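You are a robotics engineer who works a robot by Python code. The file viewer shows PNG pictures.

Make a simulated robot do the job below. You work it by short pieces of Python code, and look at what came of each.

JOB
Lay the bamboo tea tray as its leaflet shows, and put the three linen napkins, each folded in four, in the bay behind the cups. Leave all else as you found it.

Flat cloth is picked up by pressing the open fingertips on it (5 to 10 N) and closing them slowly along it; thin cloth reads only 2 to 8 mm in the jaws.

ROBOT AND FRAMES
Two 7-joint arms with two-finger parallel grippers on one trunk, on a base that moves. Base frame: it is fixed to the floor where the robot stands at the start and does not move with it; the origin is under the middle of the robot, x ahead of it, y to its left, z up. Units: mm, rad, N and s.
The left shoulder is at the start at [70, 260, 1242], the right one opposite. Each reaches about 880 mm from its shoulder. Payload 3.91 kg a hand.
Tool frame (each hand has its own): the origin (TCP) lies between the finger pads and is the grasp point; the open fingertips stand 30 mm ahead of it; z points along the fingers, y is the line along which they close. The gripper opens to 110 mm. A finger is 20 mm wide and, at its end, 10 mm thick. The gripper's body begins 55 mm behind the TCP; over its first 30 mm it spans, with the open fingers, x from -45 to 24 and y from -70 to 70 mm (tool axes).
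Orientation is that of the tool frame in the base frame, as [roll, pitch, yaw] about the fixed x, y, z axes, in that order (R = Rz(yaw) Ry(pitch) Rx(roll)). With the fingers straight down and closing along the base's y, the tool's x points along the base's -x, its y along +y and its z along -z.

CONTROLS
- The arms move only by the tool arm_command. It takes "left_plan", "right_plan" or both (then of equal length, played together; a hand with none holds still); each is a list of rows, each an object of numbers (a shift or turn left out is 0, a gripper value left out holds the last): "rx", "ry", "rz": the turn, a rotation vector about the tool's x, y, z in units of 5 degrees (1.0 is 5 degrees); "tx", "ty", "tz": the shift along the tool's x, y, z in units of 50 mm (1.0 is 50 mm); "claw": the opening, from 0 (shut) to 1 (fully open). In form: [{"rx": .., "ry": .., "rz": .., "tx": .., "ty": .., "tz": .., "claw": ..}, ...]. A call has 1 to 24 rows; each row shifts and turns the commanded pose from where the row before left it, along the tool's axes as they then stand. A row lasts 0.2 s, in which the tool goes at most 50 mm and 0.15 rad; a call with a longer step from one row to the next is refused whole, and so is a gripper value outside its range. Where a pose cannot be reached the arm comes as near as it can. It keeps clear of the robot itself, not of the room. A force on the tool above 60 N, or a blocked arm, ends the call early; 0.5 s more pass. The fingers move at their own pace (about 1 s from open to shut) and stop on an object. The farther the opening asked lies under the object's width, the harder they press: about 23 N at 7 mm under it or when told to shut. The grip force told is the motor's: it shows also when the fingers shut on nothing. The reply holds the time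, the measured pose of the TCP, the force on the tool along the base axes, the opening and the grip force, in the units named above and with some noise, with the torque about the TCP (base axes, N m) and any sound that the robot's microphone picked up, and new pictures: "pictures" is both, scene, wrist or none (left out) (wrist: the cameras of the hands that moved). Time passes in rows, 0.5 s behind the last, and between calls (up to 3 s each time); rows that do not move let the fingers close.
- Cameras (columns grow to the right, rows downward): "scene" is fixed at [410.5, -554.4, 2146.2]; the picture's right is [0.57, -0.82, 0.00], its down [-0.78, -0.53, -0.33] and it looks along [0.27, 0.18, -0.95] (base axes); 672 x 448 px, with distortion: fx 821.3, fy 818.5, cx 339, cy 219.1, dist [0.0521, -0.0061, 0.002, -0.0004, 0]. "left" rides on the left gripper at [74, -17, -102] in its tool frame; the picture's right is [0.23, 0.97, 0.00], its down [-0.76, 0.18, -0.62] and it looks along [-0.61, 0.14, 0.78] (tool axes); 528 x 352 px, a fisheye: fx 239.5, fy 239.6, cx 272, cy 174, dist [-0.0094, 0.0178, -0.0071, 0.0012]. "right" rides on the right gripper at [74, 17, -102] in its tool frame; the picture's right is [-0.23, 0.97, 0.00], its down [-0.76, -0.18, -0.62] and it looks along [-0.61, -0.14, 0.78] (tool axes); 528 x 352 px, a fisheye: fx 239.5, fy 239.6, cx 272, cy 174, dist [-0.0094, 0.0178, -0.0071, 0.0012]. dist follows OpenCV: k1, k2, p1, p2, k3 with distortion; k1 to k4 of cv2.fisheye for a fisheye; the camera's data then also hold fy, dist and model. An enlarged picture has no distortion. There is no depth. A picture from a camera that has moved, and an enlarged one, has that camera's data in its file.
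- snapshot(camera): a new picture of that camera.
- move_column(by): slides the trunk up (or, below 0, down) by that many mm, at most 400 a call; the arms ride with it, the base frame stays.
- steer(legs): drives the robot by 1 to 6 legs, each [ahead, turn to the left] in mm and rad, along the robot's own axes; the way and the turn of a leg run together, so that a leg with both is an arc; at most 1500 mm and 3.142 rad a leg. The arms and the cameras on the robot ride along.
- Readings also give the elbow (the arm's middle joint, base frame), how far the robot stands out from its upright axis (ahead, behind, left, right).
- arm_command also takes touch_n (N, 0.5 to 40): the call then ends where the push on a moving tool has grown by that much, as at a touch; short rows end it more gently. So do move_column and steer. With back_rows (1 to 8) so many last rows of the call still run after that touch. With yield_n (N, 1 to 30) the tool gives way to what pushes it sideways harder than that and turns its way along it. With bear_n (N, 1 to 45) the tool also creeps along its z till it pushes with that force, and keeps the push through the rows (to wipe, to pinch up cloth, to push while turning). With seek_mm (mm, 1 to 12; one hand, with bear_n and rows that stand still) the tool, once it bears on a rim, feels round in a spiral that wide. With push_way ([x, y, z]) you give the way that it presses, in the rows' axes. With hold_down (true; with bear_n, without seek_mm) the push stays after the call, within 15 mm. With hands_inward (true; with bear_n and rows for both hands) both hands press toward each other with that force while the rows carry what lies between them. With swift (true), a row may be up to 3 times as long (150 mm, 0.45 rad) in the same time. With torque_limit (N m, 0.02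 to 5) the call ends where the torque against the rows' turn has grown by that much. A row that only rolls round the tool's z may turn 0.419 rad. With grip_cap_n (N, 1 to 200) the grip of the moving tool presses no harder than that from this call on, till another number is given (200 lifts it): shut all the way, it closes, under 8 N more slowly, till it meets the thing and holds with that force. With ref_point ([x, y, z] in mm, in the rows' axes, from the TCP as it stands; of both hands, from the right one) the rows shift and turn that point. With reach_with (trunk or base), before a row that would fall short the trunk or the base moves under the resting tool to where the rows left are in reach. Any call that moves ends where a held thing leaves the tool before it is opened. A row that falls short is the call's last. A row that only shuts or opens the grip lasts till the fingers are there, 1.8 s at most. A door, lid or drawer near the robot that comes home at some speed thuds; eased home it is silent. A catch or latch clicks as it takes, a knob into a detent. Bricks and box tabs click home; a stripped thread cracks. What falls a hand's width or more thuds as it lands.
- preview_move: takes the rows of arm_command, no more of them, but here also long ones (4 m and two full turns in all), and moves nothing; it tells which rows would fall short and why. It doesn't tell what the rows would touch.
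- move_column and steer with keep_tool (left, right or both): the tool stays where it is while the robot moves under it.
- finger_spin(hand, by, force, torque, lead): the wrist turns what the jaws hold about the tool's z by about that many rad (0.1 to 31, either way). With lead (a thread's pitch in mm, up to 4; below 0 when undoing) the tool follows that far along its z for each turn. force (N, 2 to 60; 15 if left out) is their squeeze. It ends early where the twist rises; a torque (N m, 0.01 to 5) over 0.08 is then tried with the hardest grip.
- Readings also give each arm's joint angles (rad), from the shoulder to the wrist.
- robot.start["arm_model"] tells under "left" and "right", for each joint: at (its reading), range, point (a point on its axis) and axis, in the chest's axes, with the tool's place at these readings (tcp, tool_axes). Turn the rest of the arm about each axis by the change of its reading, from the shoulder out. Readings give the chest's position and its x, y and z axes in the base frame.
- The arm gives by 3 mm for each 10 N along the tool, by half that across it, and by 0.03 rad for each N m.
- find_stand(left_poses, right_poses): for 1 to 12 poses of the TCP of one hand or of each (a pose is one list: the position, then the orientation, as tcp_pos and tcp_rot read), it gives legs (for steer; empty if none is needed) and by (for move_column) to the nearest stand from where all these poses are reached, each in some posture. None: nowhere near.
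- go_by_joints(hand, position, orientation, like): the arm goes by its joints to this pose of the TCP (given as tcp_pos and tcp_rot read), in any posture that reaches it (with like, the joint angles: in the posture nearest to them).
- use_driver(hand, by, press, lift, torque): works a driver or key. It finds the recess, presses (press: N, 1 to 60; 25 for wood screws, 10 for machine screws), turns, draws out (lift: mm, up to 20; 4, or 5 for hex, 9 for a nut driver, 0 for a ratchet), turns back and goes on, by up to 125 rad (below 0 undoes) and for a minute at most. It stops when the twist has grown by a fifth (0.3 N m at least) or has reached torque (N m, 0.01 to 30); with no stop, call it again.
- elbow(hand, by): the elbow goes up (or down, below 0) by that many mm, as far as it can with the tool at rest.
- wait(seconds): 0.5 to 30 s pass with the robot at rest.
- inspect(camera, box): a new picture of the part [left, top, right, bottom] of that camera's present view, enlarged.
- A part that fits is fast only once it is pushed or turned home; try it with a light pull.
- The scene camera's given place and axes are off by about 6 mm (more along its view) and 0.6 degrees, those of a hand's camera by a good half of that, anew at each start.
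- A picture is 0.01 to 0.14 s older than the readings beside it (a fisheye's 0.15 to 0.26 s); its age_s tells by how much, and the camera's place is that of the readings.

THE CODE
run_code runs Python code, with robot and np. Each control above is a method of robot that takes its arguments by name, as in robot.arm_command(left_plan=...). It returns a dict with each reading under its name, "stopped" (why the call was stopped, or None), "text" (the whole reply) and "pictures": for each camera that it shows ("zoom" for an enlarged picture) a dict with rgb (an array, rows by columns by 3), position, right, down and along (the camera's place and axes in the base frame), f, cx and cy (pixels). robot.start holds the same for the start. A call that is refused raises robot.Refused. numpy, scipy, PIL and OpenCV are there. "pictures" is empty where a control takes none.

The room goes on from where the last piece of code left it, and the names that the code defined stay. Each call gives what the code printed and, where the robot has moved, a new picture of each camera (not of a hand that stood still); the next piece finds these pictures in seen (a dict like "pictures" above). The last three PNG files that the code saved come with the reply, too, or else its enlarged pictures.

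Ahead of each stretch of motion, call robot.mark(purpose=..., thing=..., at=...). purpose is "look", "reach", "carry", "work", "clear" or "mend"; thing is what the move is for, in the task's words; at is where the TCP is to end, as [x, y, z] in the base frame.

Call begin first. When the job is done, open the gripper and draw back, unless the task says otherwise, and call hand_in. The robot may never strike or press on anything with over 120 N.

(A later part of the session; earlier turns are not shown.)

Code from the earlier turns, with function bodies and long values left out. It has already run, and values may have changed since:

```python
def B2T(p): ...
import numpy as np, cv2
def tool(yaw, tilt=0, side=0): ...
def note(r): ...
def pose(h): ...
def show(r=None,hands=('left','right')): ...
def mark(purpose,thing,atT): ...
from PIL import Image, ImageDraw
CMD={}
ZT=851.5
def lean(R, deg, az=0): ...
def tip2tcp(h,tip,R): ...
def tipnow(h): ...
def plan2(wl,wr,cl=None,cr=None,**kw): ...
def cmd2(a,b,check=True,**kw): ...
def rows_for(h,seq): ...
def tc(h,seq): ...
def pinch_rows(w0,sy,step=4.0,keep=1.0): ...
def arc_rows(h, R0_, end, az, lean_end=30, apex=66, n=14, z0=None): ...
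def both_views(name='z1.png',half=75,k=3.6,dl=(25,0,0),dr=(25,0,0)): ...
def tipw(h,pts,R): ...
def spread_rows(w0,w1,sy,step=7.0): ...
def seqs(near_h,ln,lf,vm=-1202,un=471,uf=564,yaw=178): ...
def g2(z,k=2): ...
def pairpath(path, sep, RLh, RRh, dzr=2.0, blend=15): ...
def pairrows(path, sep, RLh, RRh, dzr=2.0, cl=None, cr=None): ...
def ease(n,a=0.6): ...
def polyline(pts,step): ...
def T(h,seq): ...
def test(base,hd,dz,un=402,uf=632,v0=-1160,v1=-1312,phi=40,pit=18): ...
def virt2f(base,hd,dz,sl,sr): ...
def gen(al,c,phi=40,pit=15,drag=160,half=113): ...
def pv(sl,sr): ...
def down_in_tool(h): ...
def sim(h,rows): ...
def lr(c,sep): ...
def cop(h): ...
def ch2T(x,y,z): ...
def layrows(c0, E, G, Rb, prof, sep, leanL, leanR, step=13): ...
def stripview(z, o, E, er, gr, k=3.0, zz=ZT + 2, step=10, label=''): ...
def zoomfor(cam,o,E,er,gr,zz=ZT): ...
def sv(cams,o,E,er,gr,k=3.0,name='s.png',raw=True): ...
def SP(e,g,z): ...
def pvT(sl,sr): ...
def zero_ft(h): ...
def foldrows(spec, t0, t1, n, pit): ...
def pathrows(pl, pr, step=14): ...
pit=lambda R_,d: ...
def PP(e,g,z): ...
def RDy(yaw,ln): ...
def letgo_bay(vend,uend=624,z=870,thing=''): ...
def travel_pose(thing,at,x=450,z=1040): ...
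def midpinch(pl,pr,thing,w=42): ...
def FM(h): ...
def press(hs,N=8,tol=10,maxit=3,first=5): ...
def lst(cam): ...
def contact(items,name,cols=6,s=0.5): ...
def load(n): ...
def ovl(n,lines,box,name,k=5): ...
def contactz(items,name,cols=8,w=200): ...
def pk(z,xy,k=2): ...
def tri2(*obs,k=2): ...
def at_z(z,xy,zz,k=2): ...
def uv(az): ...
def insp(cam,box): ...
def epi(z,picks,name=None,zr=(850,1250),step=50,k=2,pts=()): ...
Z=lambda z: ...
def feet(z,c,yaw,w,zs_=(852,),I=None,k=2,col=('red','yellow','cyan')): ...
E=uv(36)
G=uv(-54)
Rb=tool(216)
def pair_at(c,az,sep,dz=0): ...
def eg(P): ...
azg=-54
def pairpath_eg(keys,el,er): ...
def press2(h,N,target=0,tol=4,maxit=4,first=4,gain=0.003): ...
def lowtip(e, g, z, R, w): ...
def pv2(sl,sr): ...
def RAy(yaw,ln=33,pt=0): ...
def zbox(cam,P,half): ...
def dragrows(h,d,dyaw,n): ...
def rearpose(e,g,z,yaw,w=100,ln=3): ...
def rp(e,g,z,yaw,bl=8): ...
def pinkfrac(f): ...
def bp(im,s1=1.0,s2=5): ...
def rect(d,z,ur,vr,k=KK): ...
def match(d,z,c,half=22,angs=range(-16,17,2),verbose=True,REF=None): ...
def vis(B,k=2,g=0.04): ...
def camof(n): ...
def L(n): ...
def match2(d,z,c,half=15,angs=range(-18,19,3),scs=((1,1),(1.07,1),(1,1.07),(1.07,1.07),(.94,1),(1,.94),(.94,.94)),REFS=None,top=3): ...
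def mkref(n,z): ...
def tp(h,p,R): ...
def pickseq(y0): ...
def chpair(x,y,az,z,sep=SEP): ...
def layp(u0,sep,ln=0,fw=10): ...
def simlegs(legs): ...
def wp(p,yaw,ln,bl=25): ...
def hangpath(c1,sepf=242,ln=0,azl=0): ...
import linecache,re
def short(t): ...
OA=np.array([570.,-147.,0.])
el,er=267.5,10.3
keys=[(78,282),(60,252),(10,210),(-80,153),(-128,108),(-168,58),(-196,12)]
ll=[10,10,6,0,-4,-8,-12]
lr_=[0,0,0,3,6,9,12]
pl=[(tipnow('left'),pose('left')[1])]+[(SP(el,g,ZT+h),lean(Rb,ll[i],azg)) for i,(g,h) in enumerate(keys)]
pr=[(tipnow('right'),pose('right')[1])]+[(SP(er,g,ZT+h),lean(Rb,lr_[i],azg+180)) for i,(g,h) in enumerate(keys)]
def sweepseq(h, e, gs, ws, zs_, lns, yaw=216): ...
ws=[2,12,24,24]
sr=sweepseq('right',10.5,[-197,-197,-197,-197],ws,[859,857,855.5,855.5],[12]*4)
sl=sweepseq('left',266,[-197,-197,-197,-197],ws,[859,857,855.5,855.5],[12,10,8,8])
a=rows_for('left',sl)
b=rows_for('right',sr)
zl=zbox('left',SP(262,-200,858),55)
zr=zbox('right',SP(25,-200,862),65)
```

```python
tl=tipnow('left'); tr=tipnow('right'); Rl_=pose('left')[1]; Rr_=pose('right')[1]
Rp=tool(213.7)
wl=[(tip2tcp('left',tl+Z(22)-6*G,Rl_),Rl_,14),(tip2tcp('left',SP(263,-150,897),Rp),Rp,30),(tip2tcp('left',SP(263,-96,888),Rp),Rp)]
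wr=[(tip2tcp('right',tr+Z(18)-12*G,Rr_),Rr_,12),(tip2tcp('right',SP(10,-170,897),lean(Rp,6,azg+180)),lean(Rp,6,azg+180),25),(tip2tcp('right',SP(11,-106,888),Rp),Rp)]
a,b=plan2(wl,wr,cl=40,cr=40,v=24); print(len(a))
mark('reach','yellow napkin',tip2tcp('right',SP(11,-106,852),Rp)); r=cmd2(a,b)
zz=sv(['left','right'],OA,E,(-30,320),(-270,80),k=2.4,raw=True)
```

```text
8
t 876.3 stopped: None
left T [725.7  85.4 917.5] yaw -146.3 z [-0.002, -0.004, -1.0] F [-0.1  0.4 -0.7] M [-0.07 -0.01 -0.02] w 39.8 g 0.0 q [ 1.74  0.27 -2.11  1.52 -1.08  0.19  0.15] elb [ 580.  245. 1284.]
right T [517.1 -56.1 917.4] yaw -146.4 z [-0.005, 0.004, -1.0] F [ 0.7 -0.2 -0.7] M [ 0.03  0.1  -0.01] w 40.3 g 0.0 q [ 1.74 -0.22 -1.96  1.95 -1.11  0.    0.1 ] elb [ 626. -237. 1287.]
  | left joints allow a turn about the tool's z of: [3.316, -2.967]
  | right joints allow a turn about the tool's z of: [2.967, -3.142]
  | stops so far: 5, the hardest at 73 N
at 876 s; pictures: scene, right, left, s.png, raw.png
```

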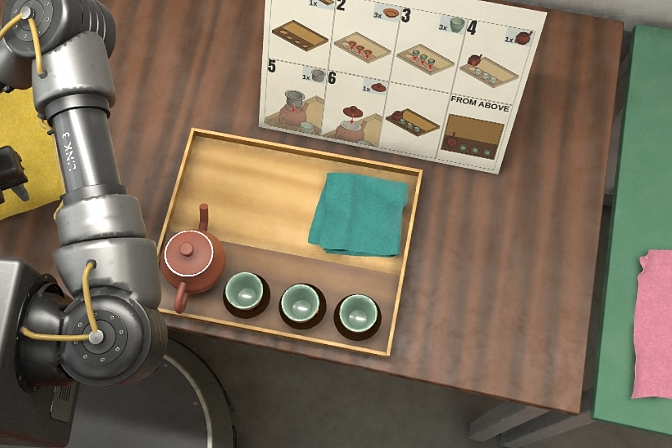

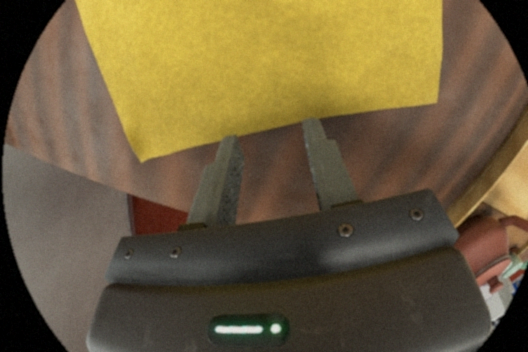

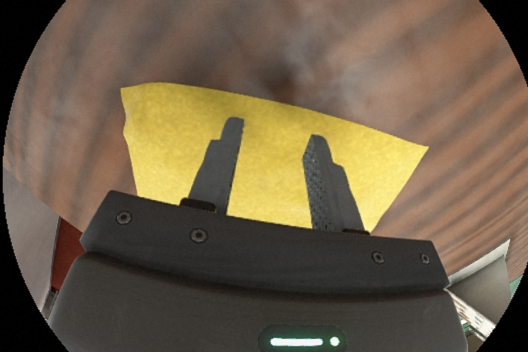

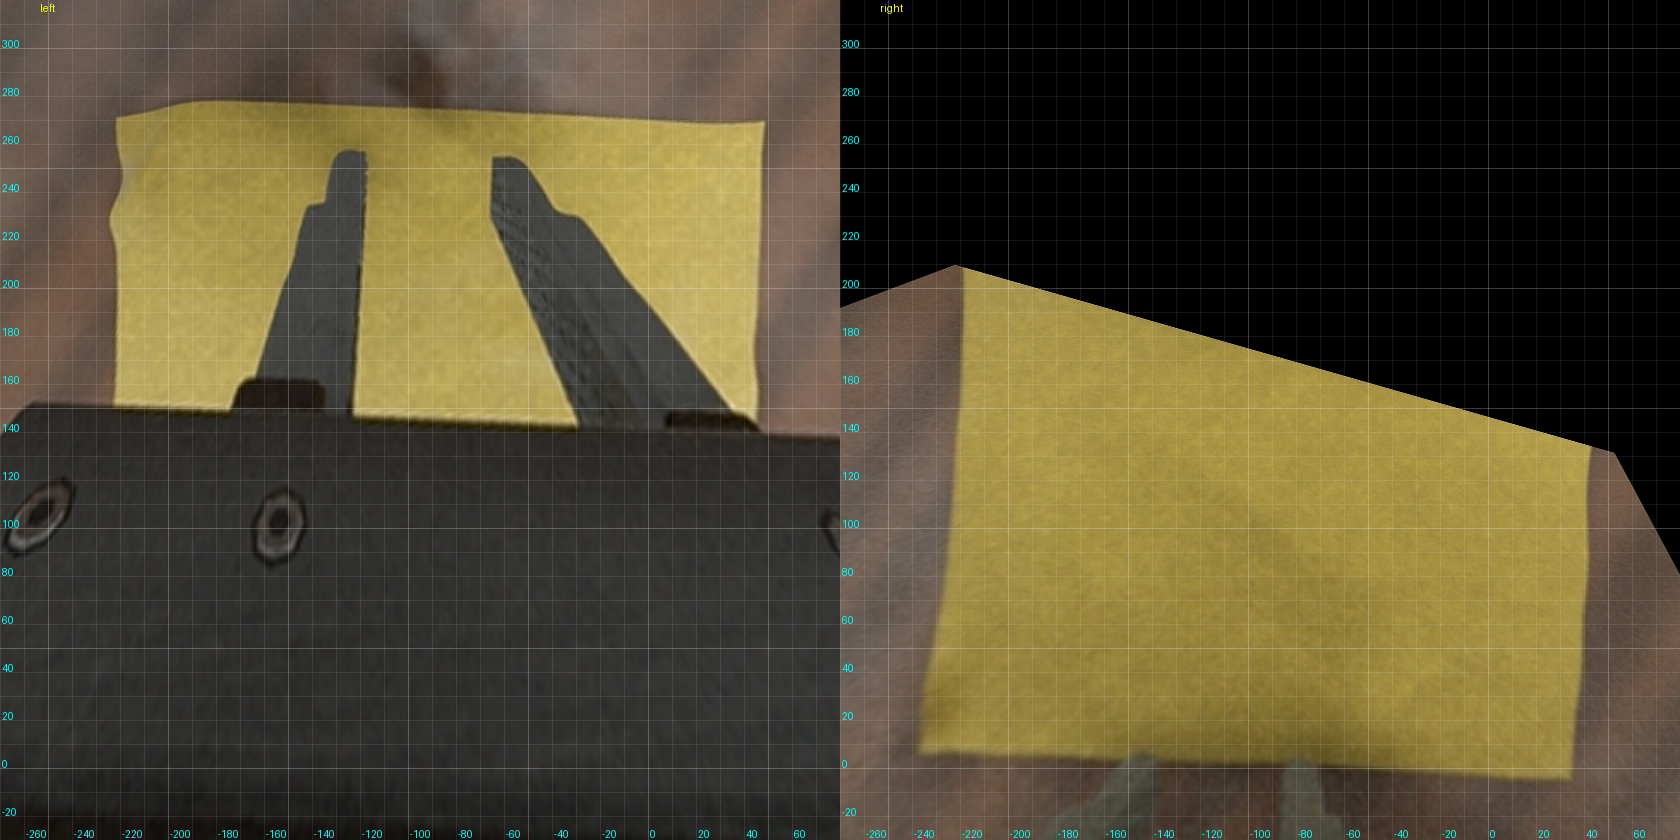

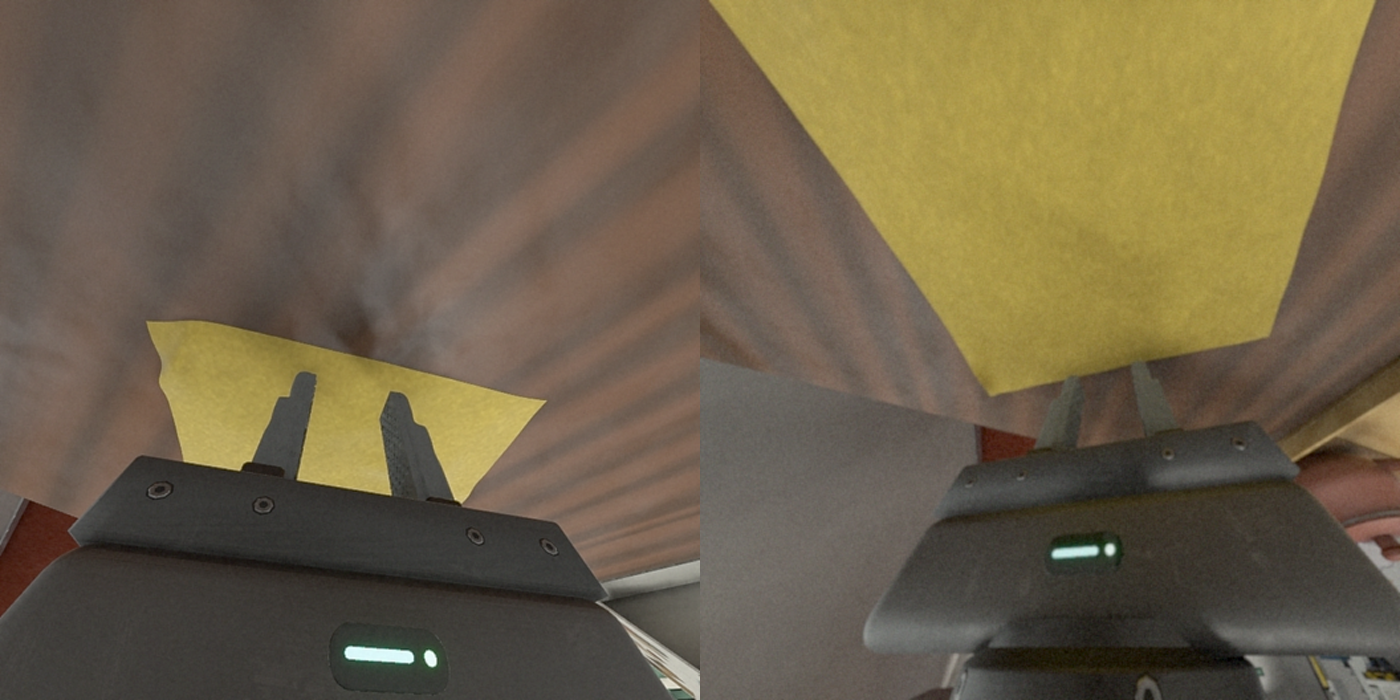

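```python
Rp=tool(213.3)
wl=tipw('left',[SP(264.5,-90,856.5)],Rp); wr=tipw('right',[SP(10.5,-106.3,856.5)],Rp)
a,b=plan2(wl,wr,v=14)
mark('reach','yellow napkin',wr[-1][0]); r=cmd2(a,b); zero_ft('left'); zero_ft('right')
mark('work','yellow napkin',wr[-1][0]-Z(4)); r=press(['left','right'],N=7.5,tol=11,first=4); show(r); print(eg(tipnow('left')),eg(tipnow('right')))
zl=insp('left',[170,60,370,200]); zr=insp('right',[170,60,370,200]); Image.fromarray(np.hstack([g2(zl,1.5),g2(zr,1.5)])).save('a.png')
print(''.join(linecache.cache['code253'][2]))
```

```text
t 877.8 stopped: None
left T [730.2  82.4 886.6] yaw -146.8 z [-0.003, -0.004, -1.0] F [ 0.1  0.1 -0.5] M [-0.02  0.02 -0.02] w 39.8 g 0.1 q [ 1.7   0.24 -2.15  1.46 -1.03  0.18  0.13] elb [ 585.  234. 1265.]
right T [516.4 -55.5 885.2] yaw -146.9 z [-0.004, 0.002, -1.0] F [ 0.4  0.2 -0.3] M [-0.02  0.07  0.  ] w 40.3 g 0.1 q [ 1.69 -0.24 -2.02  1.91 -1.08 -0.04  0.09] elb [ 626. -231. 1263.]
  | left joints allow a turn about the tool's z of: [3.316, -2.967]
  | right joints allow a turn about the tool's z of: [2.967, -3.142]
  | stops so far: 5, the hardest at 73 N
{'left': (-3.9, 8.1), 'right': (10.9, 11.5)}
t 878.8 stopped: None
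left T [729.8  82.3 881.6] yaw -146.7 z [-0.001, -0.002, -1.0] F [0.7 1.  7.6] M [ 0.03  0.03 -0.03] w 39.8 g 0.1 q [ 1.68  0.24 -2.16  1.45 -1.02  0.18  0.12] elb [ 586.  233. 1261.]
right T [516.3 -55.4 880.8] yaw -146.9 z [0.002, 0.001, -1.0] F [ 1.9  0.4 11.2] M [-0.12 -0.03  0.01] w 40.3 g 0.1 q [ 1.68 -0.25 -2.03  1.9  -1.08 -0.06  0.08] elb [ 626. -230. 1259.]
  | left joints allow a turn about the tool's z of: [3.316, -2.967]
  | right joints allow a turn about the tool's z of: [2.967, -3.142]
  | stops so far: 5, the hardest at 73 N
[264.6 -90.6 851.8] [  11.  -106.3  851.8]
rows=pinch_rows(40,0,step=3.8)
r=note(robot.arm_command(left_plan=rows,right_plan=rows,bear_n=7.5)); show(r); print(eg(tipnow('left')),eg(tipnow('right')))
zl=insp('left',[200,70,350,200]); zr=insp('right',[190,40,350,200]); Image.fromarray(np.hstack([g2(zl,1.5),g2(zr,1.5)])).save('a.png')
at 879 s; pictures: scene, right, left, a.png
```

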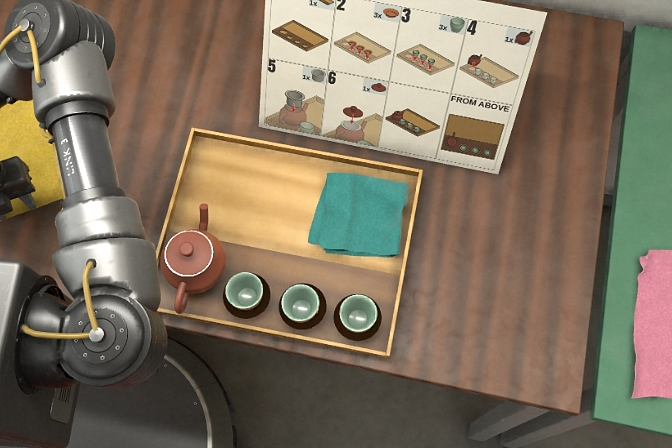

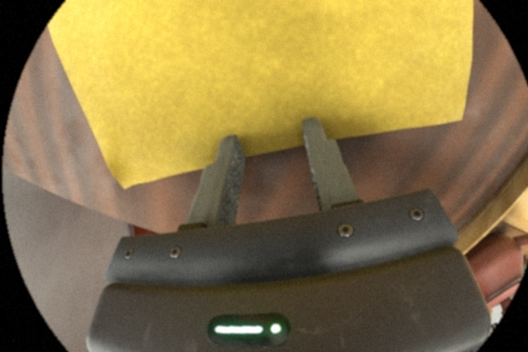

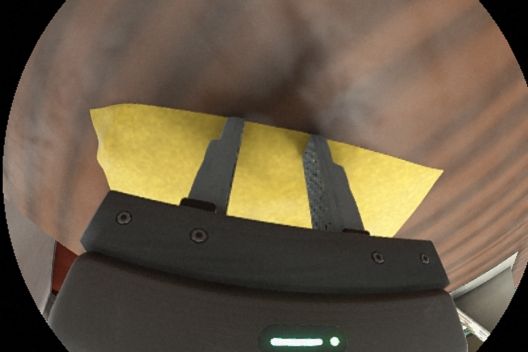

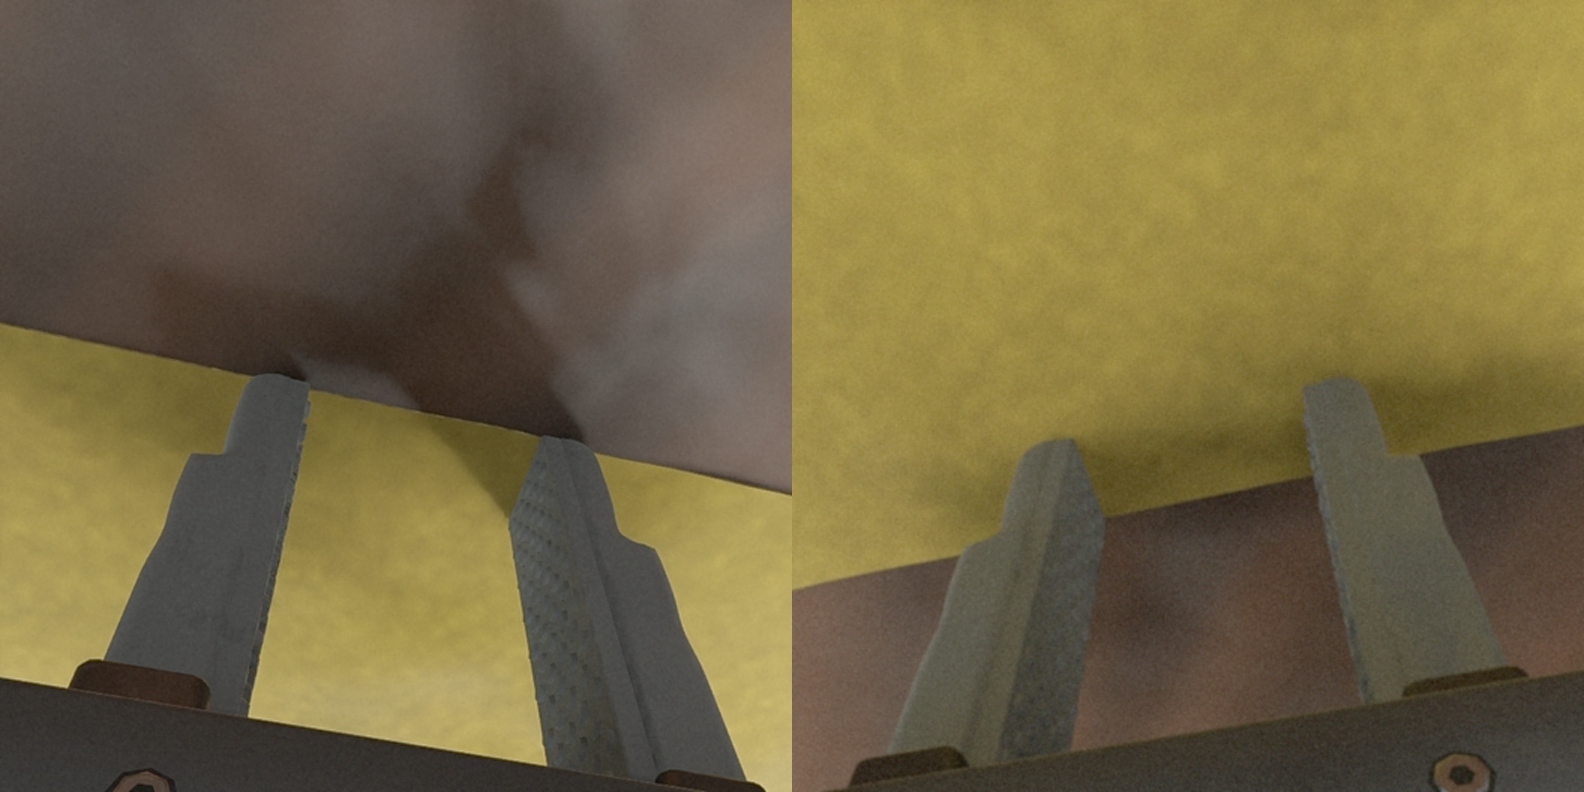

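```python
rows=pinch_rows(40,0,step=3.8)
rr=[dict(x) for x in rows]; rr[0]['rx']=-0.025
r=note(robot.arm_command(left_plan=rows,right_plan=rr,bear_n=7.5)); show(r); print(eg(tipnow('left')),eg(tipnow('right')))
zl=insp('left',[200,70,350,200]); zr=insp('right',[190,40,350,200]); Image.fromarray(np.hstack([g2(zl,1.5),g2(zr,1.5)])).save('a.png')
zz=sv(['left','right'],OA,E,(-30,320),(-270,80),k=2.4,raw=False)
```

```text
t 888.0 stopped: None
left T [729.7  81.6 881.6] yaw -146.6 z [0.0, -0.004, -1.0] F [ 0.  -0.4  7.7] M [-0.04  0.03 -0.03] w 5.4 g 3.7 q [ 1.68  0.24 -2.15  1.46 -1.02  0.17  0.13] elb [ 585.  234. 1260.]
right T [515.4 -56.  880.9] yaw -146.9 z [0.005, 0.001, -1.0] F [1.7 0.  7.7] M [-0.06  0.06  0.  ] w 2.0 g 22.3 q [ 1.68 -0.25 -2.03  1.91 -1.08 -0.06  0.09] elb [ 625. -229. 1259.]
  | left joints allow a turn about the tool's z of: [3.316, -2.967]
  | right joints allow a turn about the tool's z of: [2.967, -3.142]
  | stops so far: 5, the hardest at 73 N
[264.1 -90.  851.8] [  10.  -106.2  851.9]
at 888 s; pictures: scene, right, left, a.png, s.png
```

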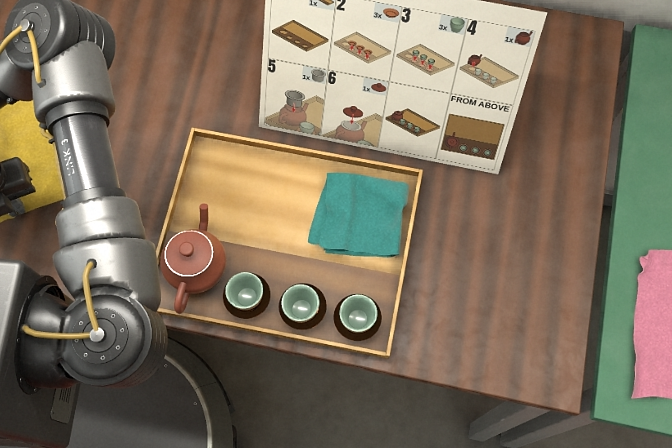

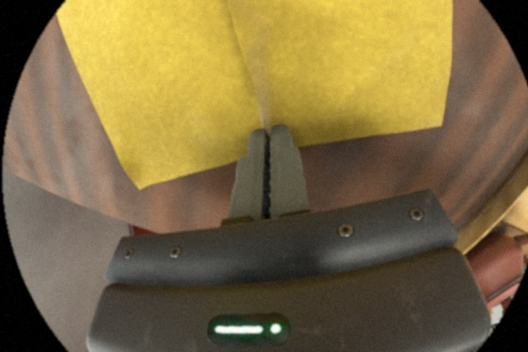

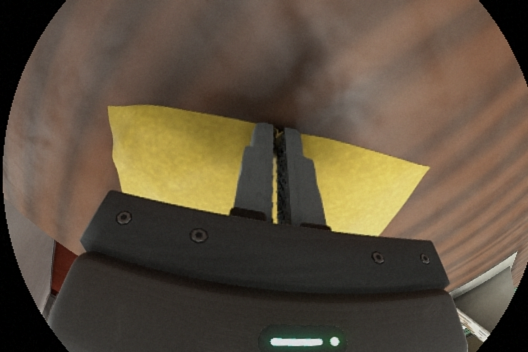

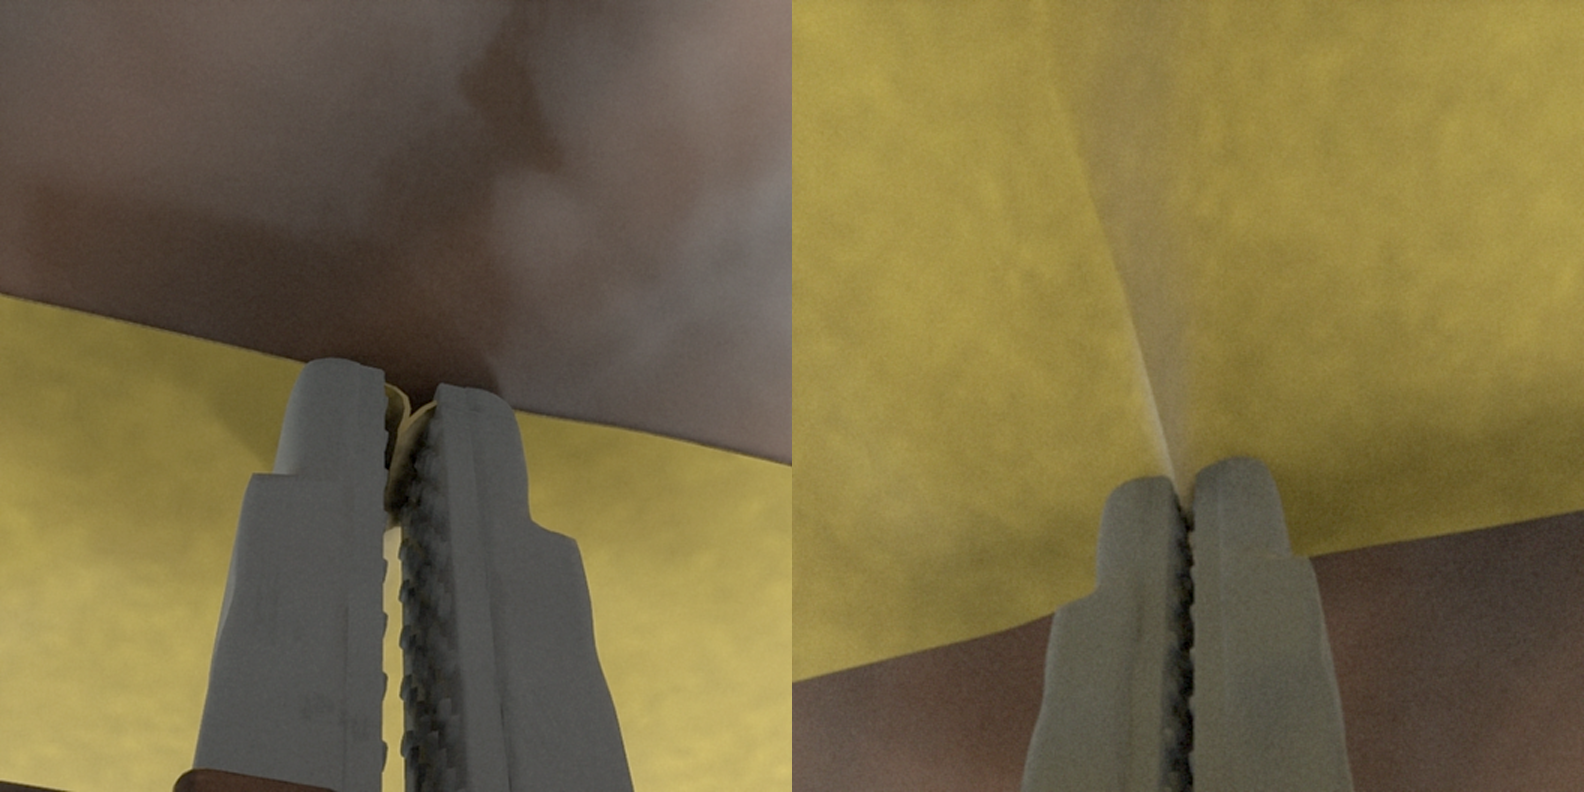

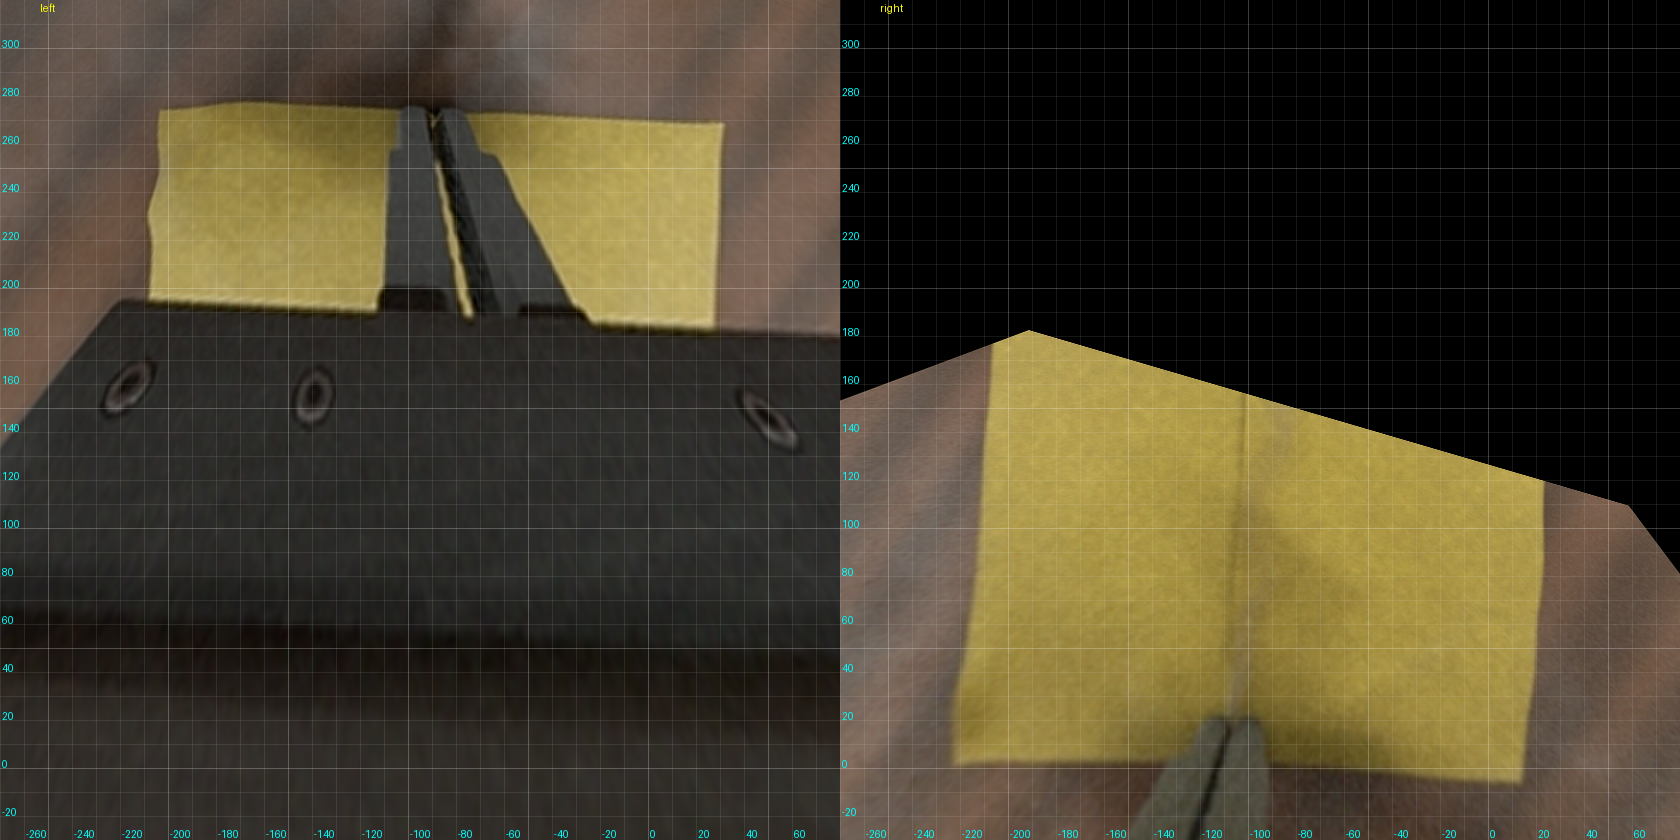

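```python
mark('work','yellow napkin',B2T(pose('right')[0]))
a=[dict(tz=-4.5/50),dict(claw=14/110,ty=-4.3/50),{}]; b=[dict(tz=-4.5/50),dict(claw=12/110,ty=-5/50),{}]
r=note(robot.arm_command(left_plan=a,right_plan=b)); show(r); print(eg(tipnow('left')),eg(tipnow('right')))
zz=sv(['left','right'],OA,E,(-30,320),(-270,80),k=2.4,raw=False)
```

```text
t 889.0 stopped: None
left T [727.9  86.3 883.1] yaw -146.6 z [0.001, -0.006, -1.0] F [-0.1  0.3 -0.7] M [-0.06 -0.01 -0.02] w 14.4 g 0.1 q [ 1.69  0.26 -2.15  1.48 -1.03  0.17  0.13] elb [ 584.  239. 1262.]
right T [513.3 -51.2 883.3] yaw -146.9 z [-0.004, -0.001, -1.0] F [ 0.3  0.1 -0.2] M [-0.02  0.04 -0.01] w 12.0 g 0.0 q [ 1.68 -0.26 -2.02  1.9  -1.08 -0.04  0.09] elb [ 624. -227. 1260.]
  | left joints allow a turn about the tool's z of: [3.316, -2.967]
  | right joints allow a turn about the tool's z of: [2.967, -2.967]
  | stops so far: 5, the hardest at 73 N
[265.3 -94.9 853.3] [  10.9 -111.5  854.3]
at 889 s; pictures: scene, right, left, s.png
```

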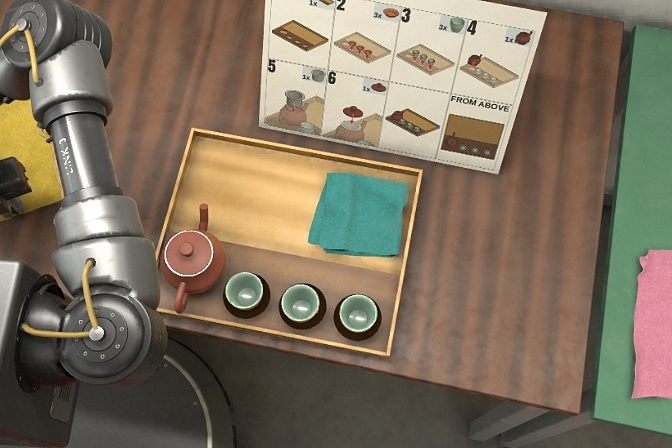

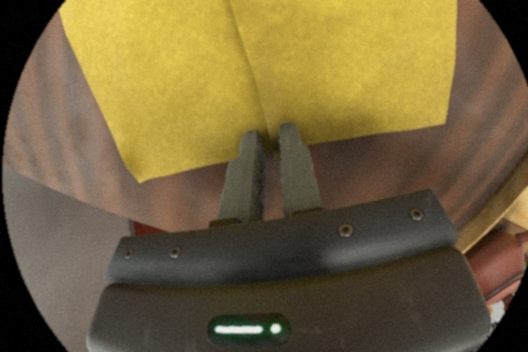

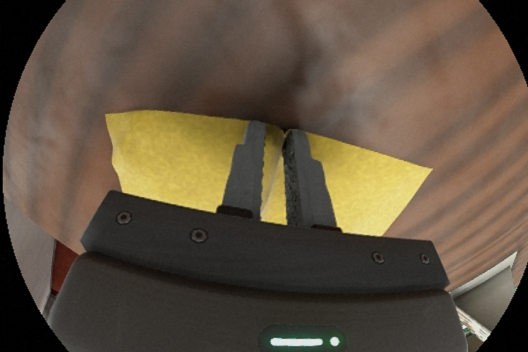

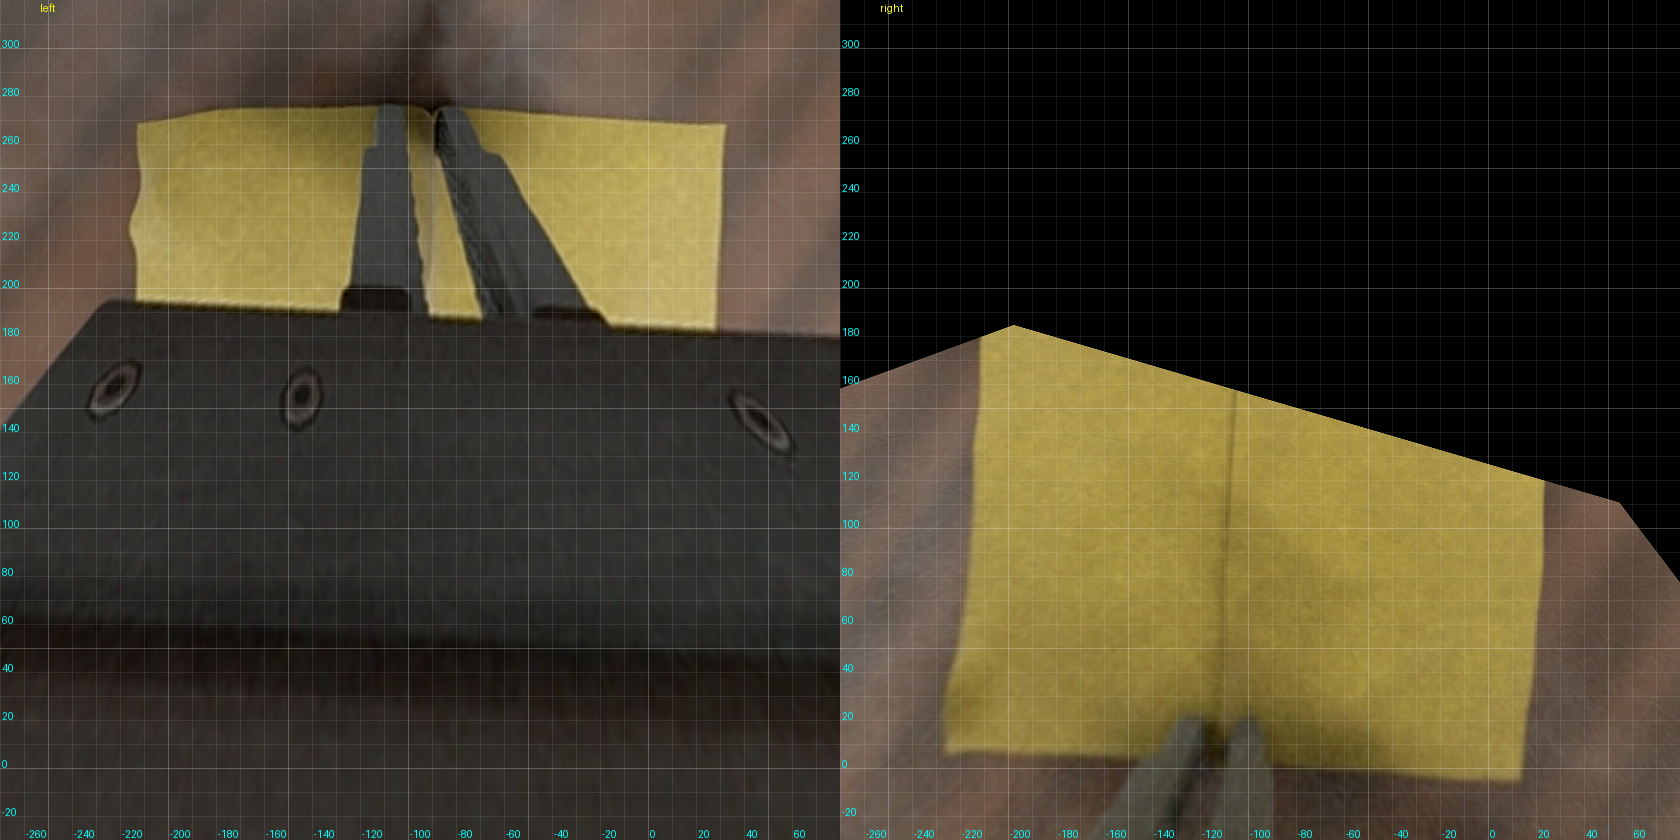

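```python
zero_ft('left'); zero_ft('right')
a=[{},{},dict(claw=9/110),dict(claw=0),{},{}]; b=[{},{},dict(claw=7/110),dict(claw=0),{},{}]
r=note(robot.arm_command(left_plan=a,right_plan=b,bear_n=6.5)); show(r); print(eg(tipnow('left')),eg(tipnow('right')))
zz=sv(['left','right'],OA,E,(-30,320),(-270,80),k=2.4,raw=False)
```

```text
t 890.8 stopped: None
left T [727.6  84.7 881.6] yaw -146.7 z [0.004, -0.002, -1.0] F [ 0.4 -0.7  5.3] M [-0.07 -0.   -0.02] w 2.1 g 16.8 q [ 1.69  0.25 -2.15  1.47 -1.03  0.16  0.13] elb [ 584.  237. 1260.]
right T [513.2 -51.7 881. ] yaw -146.9 z [0.004, 0.001, -1.0] F [ 1.2 -0.3  8.5] M [-0.07  0.02 -0.01] w 2.1 g 18.5 q [ 1.67 -0.26 -2.02  1.9  -1.09 -0.06  0.09] elb [ 624. -225. 1258.]
  | left joints allow a turn about the tool's z of: [3.316, -2.967]
  | right joints allow a turn about the tool's z of: [2.967, -2.967]
  | stops so far: 5, the hardest at 73 N
[264.3 -93.8 851.8] [  10.7 -111.1  852. ]
at 891 s; pictures: scene, right, left, s.png
```

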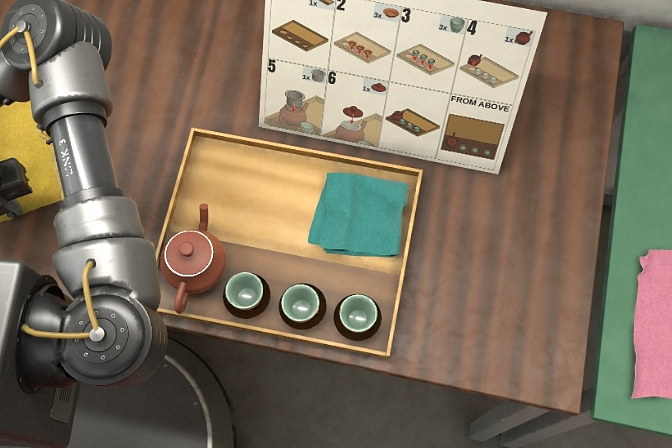

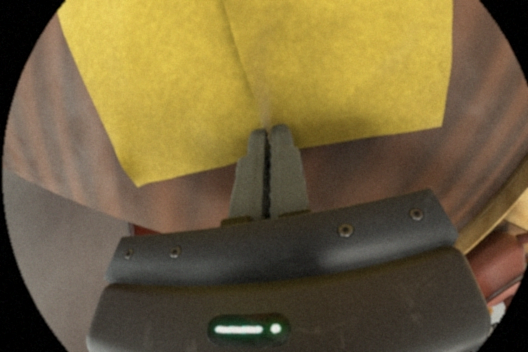

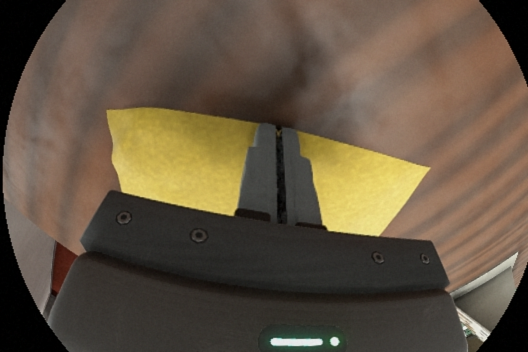

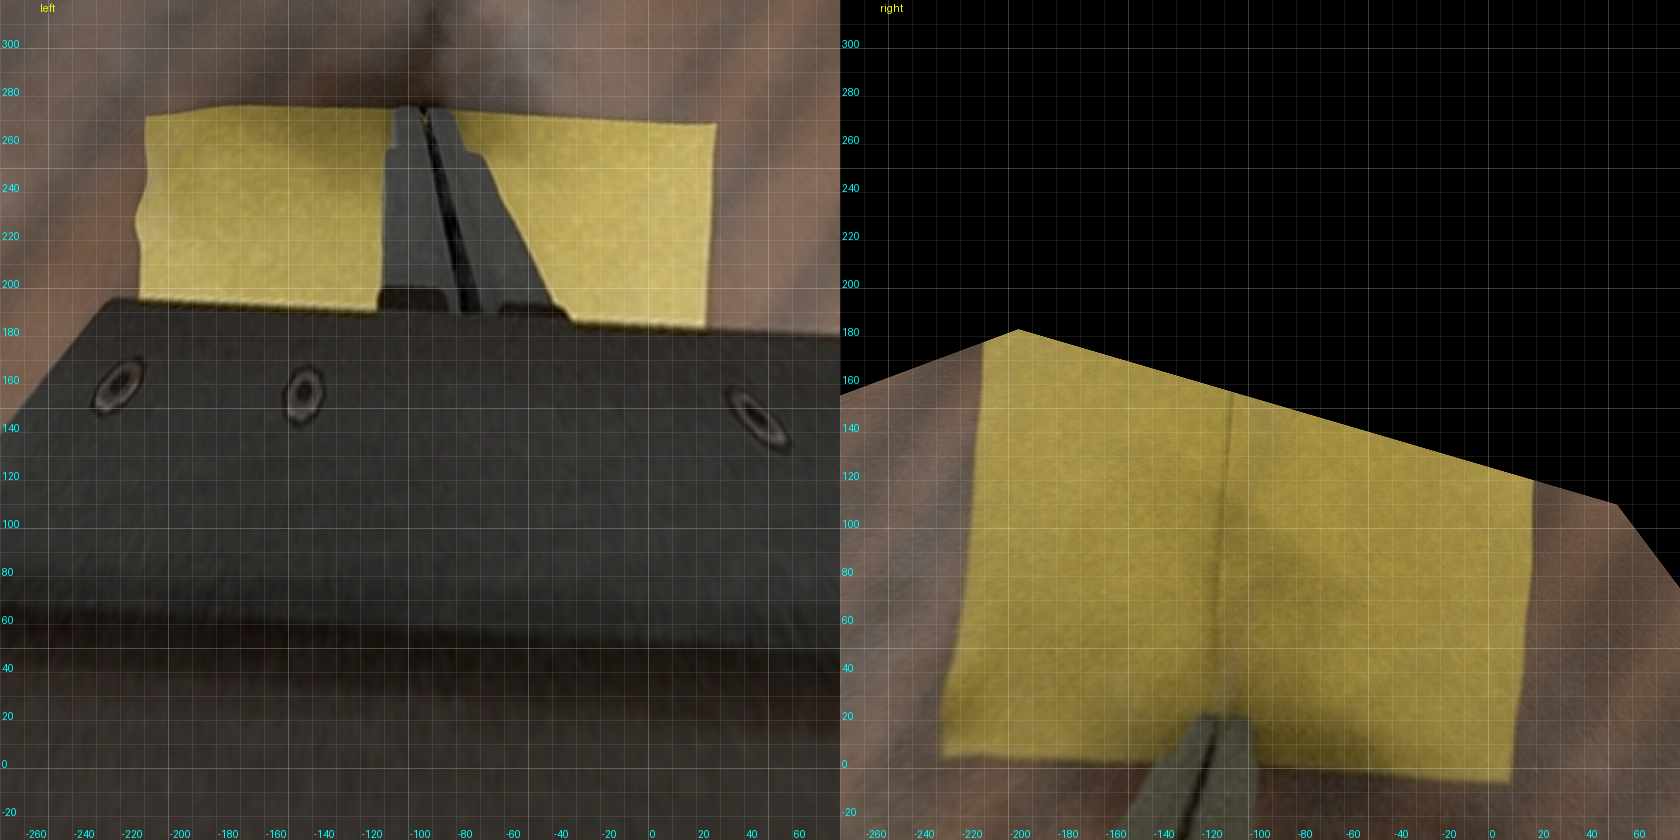

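```python
tl=tipnow('left'); tr=tipnow('right'); sep=float(np.linalg.norm(tl-tr)); c0=(tl+tr)/2; az0=np.degrees(np.arctan2(*(tl-tr)[[1,0]])); print(sep,az0)
c1=SP(10+sep/2,-168,996)
keys=[(np.r_[c0[:2],900],az0),(np.r_[c0[:2],962],az0+0.3),(np.r_[(0.7*c0+0.3*c1)[:2],998],az0+1.5),(c1,36)]
pl=[(tl,pose('left')[1])]; pr=[(tr,pose('right')[1])]
for c_,az in keys:
    l_,r_=pair_at(c_,az,sep); pl.append((l_,tool(180+az))); pr.append((r_,lean(tool(180+az),0 if c_[2]<990 else 4,azg+180)))
a,b=pathrows(pl,pr,step=16); print(len(a))
mark('work','yellow napkin',tip2tcp('right',SP(10,0,866),lean(Rb,27,azg+180))); r=cmd2(a+[{}],b+[{}])
zl=insp('left',[170,0,380,200]); zr=insp('right',[150,0,400,200]); Image.fromarray(np.hstack([g2(zl,1.5),g2(zr,1.5)])).save('a.png')
```

```text
254.13465671293682 32.09499352449549
13
t 894.3 stopped: None
left T [ 684.4  145.8 1022.5] yaw -144.2 z [-0.005, 0.001, -1.0] F [ 0.1 -0.  -0.8] M [-0.02  0.02 -0.04] w 2.1 g 17.0 q [ 1.96  0.48 -2.06  1.78 -1.21  0.28  0.21] elb [ 530.  313. 1358.]
right T [ 480.5   -6.9 1022.2] yaw -143.7 z [-0.043, 0.051, -0.998] F [ 0.5  0.7 -0.5] M [-0.08  0.06 -0.01] w 2.0 g 19.0 q [ 1.94 -0.27 -1.72  1.95 -1.14  0.23  0.17] elb [ 599. -221. 1360.]
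  | left joints allow a turn about the tool's z of: [3.316, -2.793]
  | right joints allow a turn about the tool's z of: [2.793, -3.142]
  | stops so far: 5, the hardest at 73 N
at 894 s; pictures: scene, right, left, a.png
```

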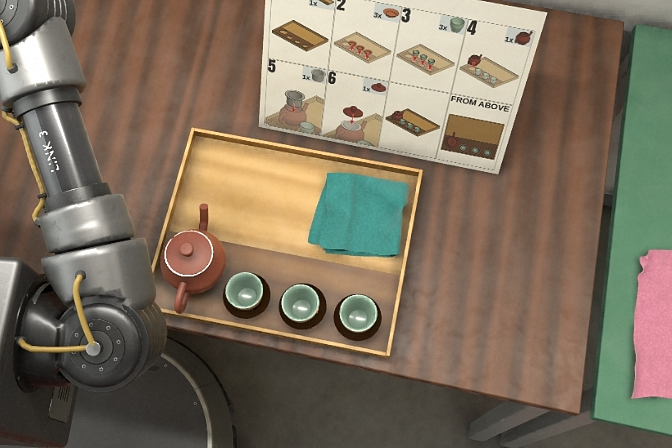

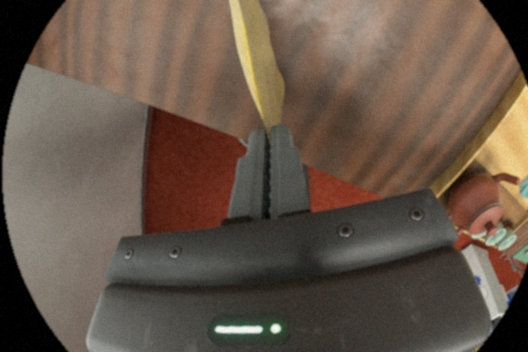

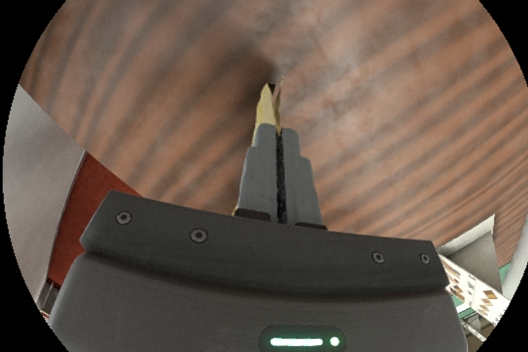

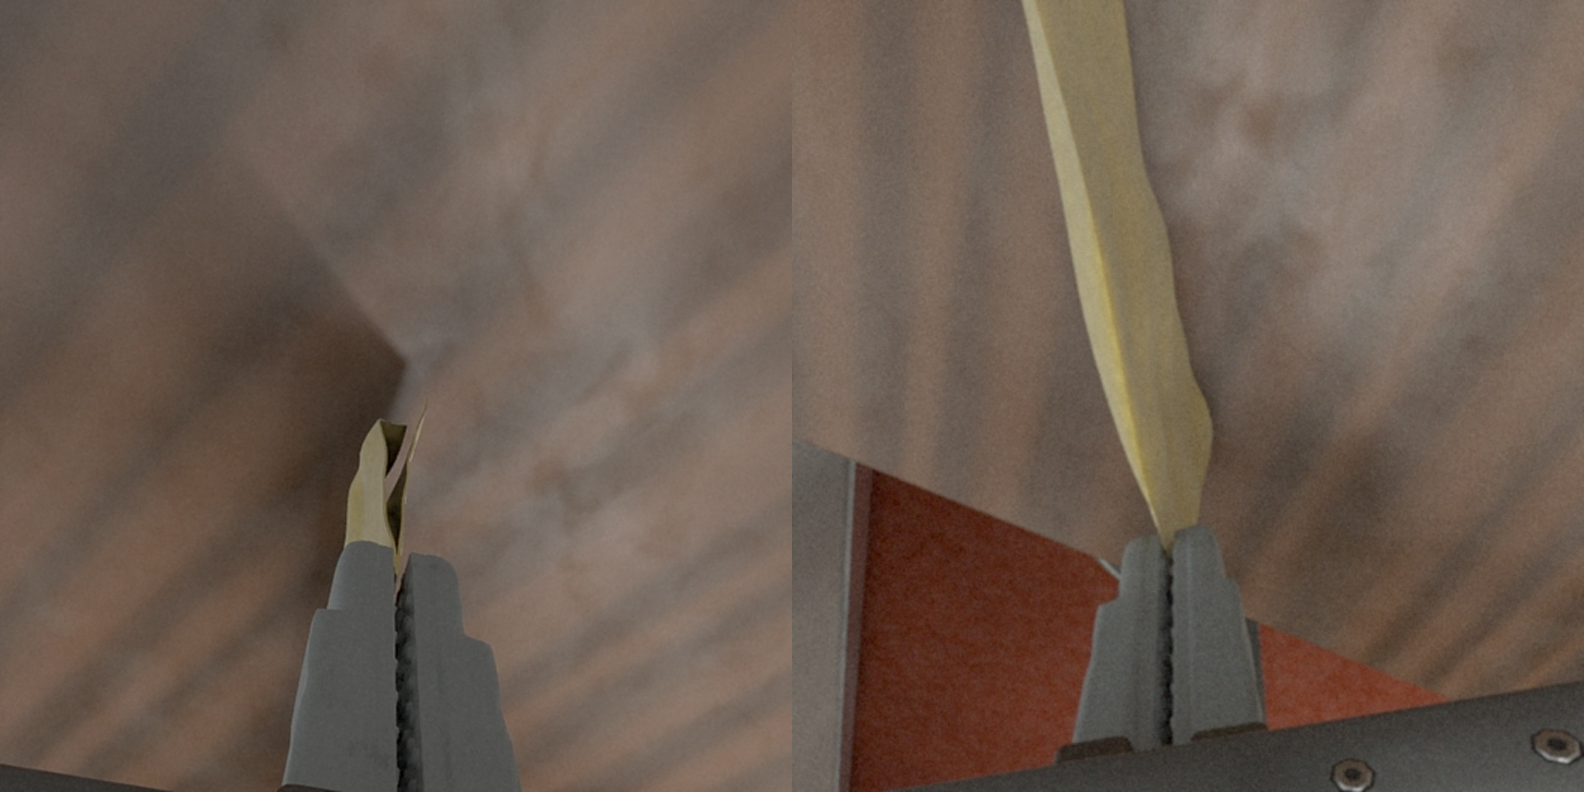

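```python
c0=SP(10+sep/2,-168,0)
tl=tipnow('left'); tr=tipnow('right'); print(eg(tl),eg(tr))
prof=[(0,tl[2],tr[2],0.12),(4,978,978,0.12),(42,951,951,0.2),(132,882,882,0.7),(168,863,865,1)]
a,b=layrows(c0,E,G,Rb,prof,sep,10,33); print(len(a))
r=cmd2(a+[{}],b+[{}]); print(eg(tipnow('left')),eg(tipnow('right')))
zz=sv(['left','right','scene'],OA,E,(-30,300),(-160,40),k=2.5,raw=False)
```

```text
[ 265.1 -168.8  992.7] [  10.3 -168.6  993.3]
17
t 898.6 stopped: None
left T [785.8   4.3 893. ] yaw -143.7 z [-0.102, 0.143, -0.984] F [ 0.1  0.6 -0.4] M [-0.09  0.   -0.03] w 2.1 g 17.0 q [ 1.61 -0.24 -2.35  0.75 -1.21  0.58 -0.02] elb [ 596.   59. 1233.]
right T [ 587.3 -155.1  888.9] yaw -144.0 z [-0.318, 0.448, -0.836] F [ 0.1 -0.2  0.2] M [-0.01  0.01 -0.02] w 2.1 g 19.2 q [ 1.5   0.46 -1.95  1.94 -0.74  0.14 -0.64] elb [ 647. -492. 1203.]
  | left joints allow a turn about the tool's z of: [3.142, -3.316]
  | right joints allow a turn about the tool's z of: [3.665, -2.443]
  | stops so far: 5, the hardest at 73 N
[264.1   0.2 863.6] [ 10.   -0.4 864.8]
at 899 s; pictures: scene, right, left, s.png
```

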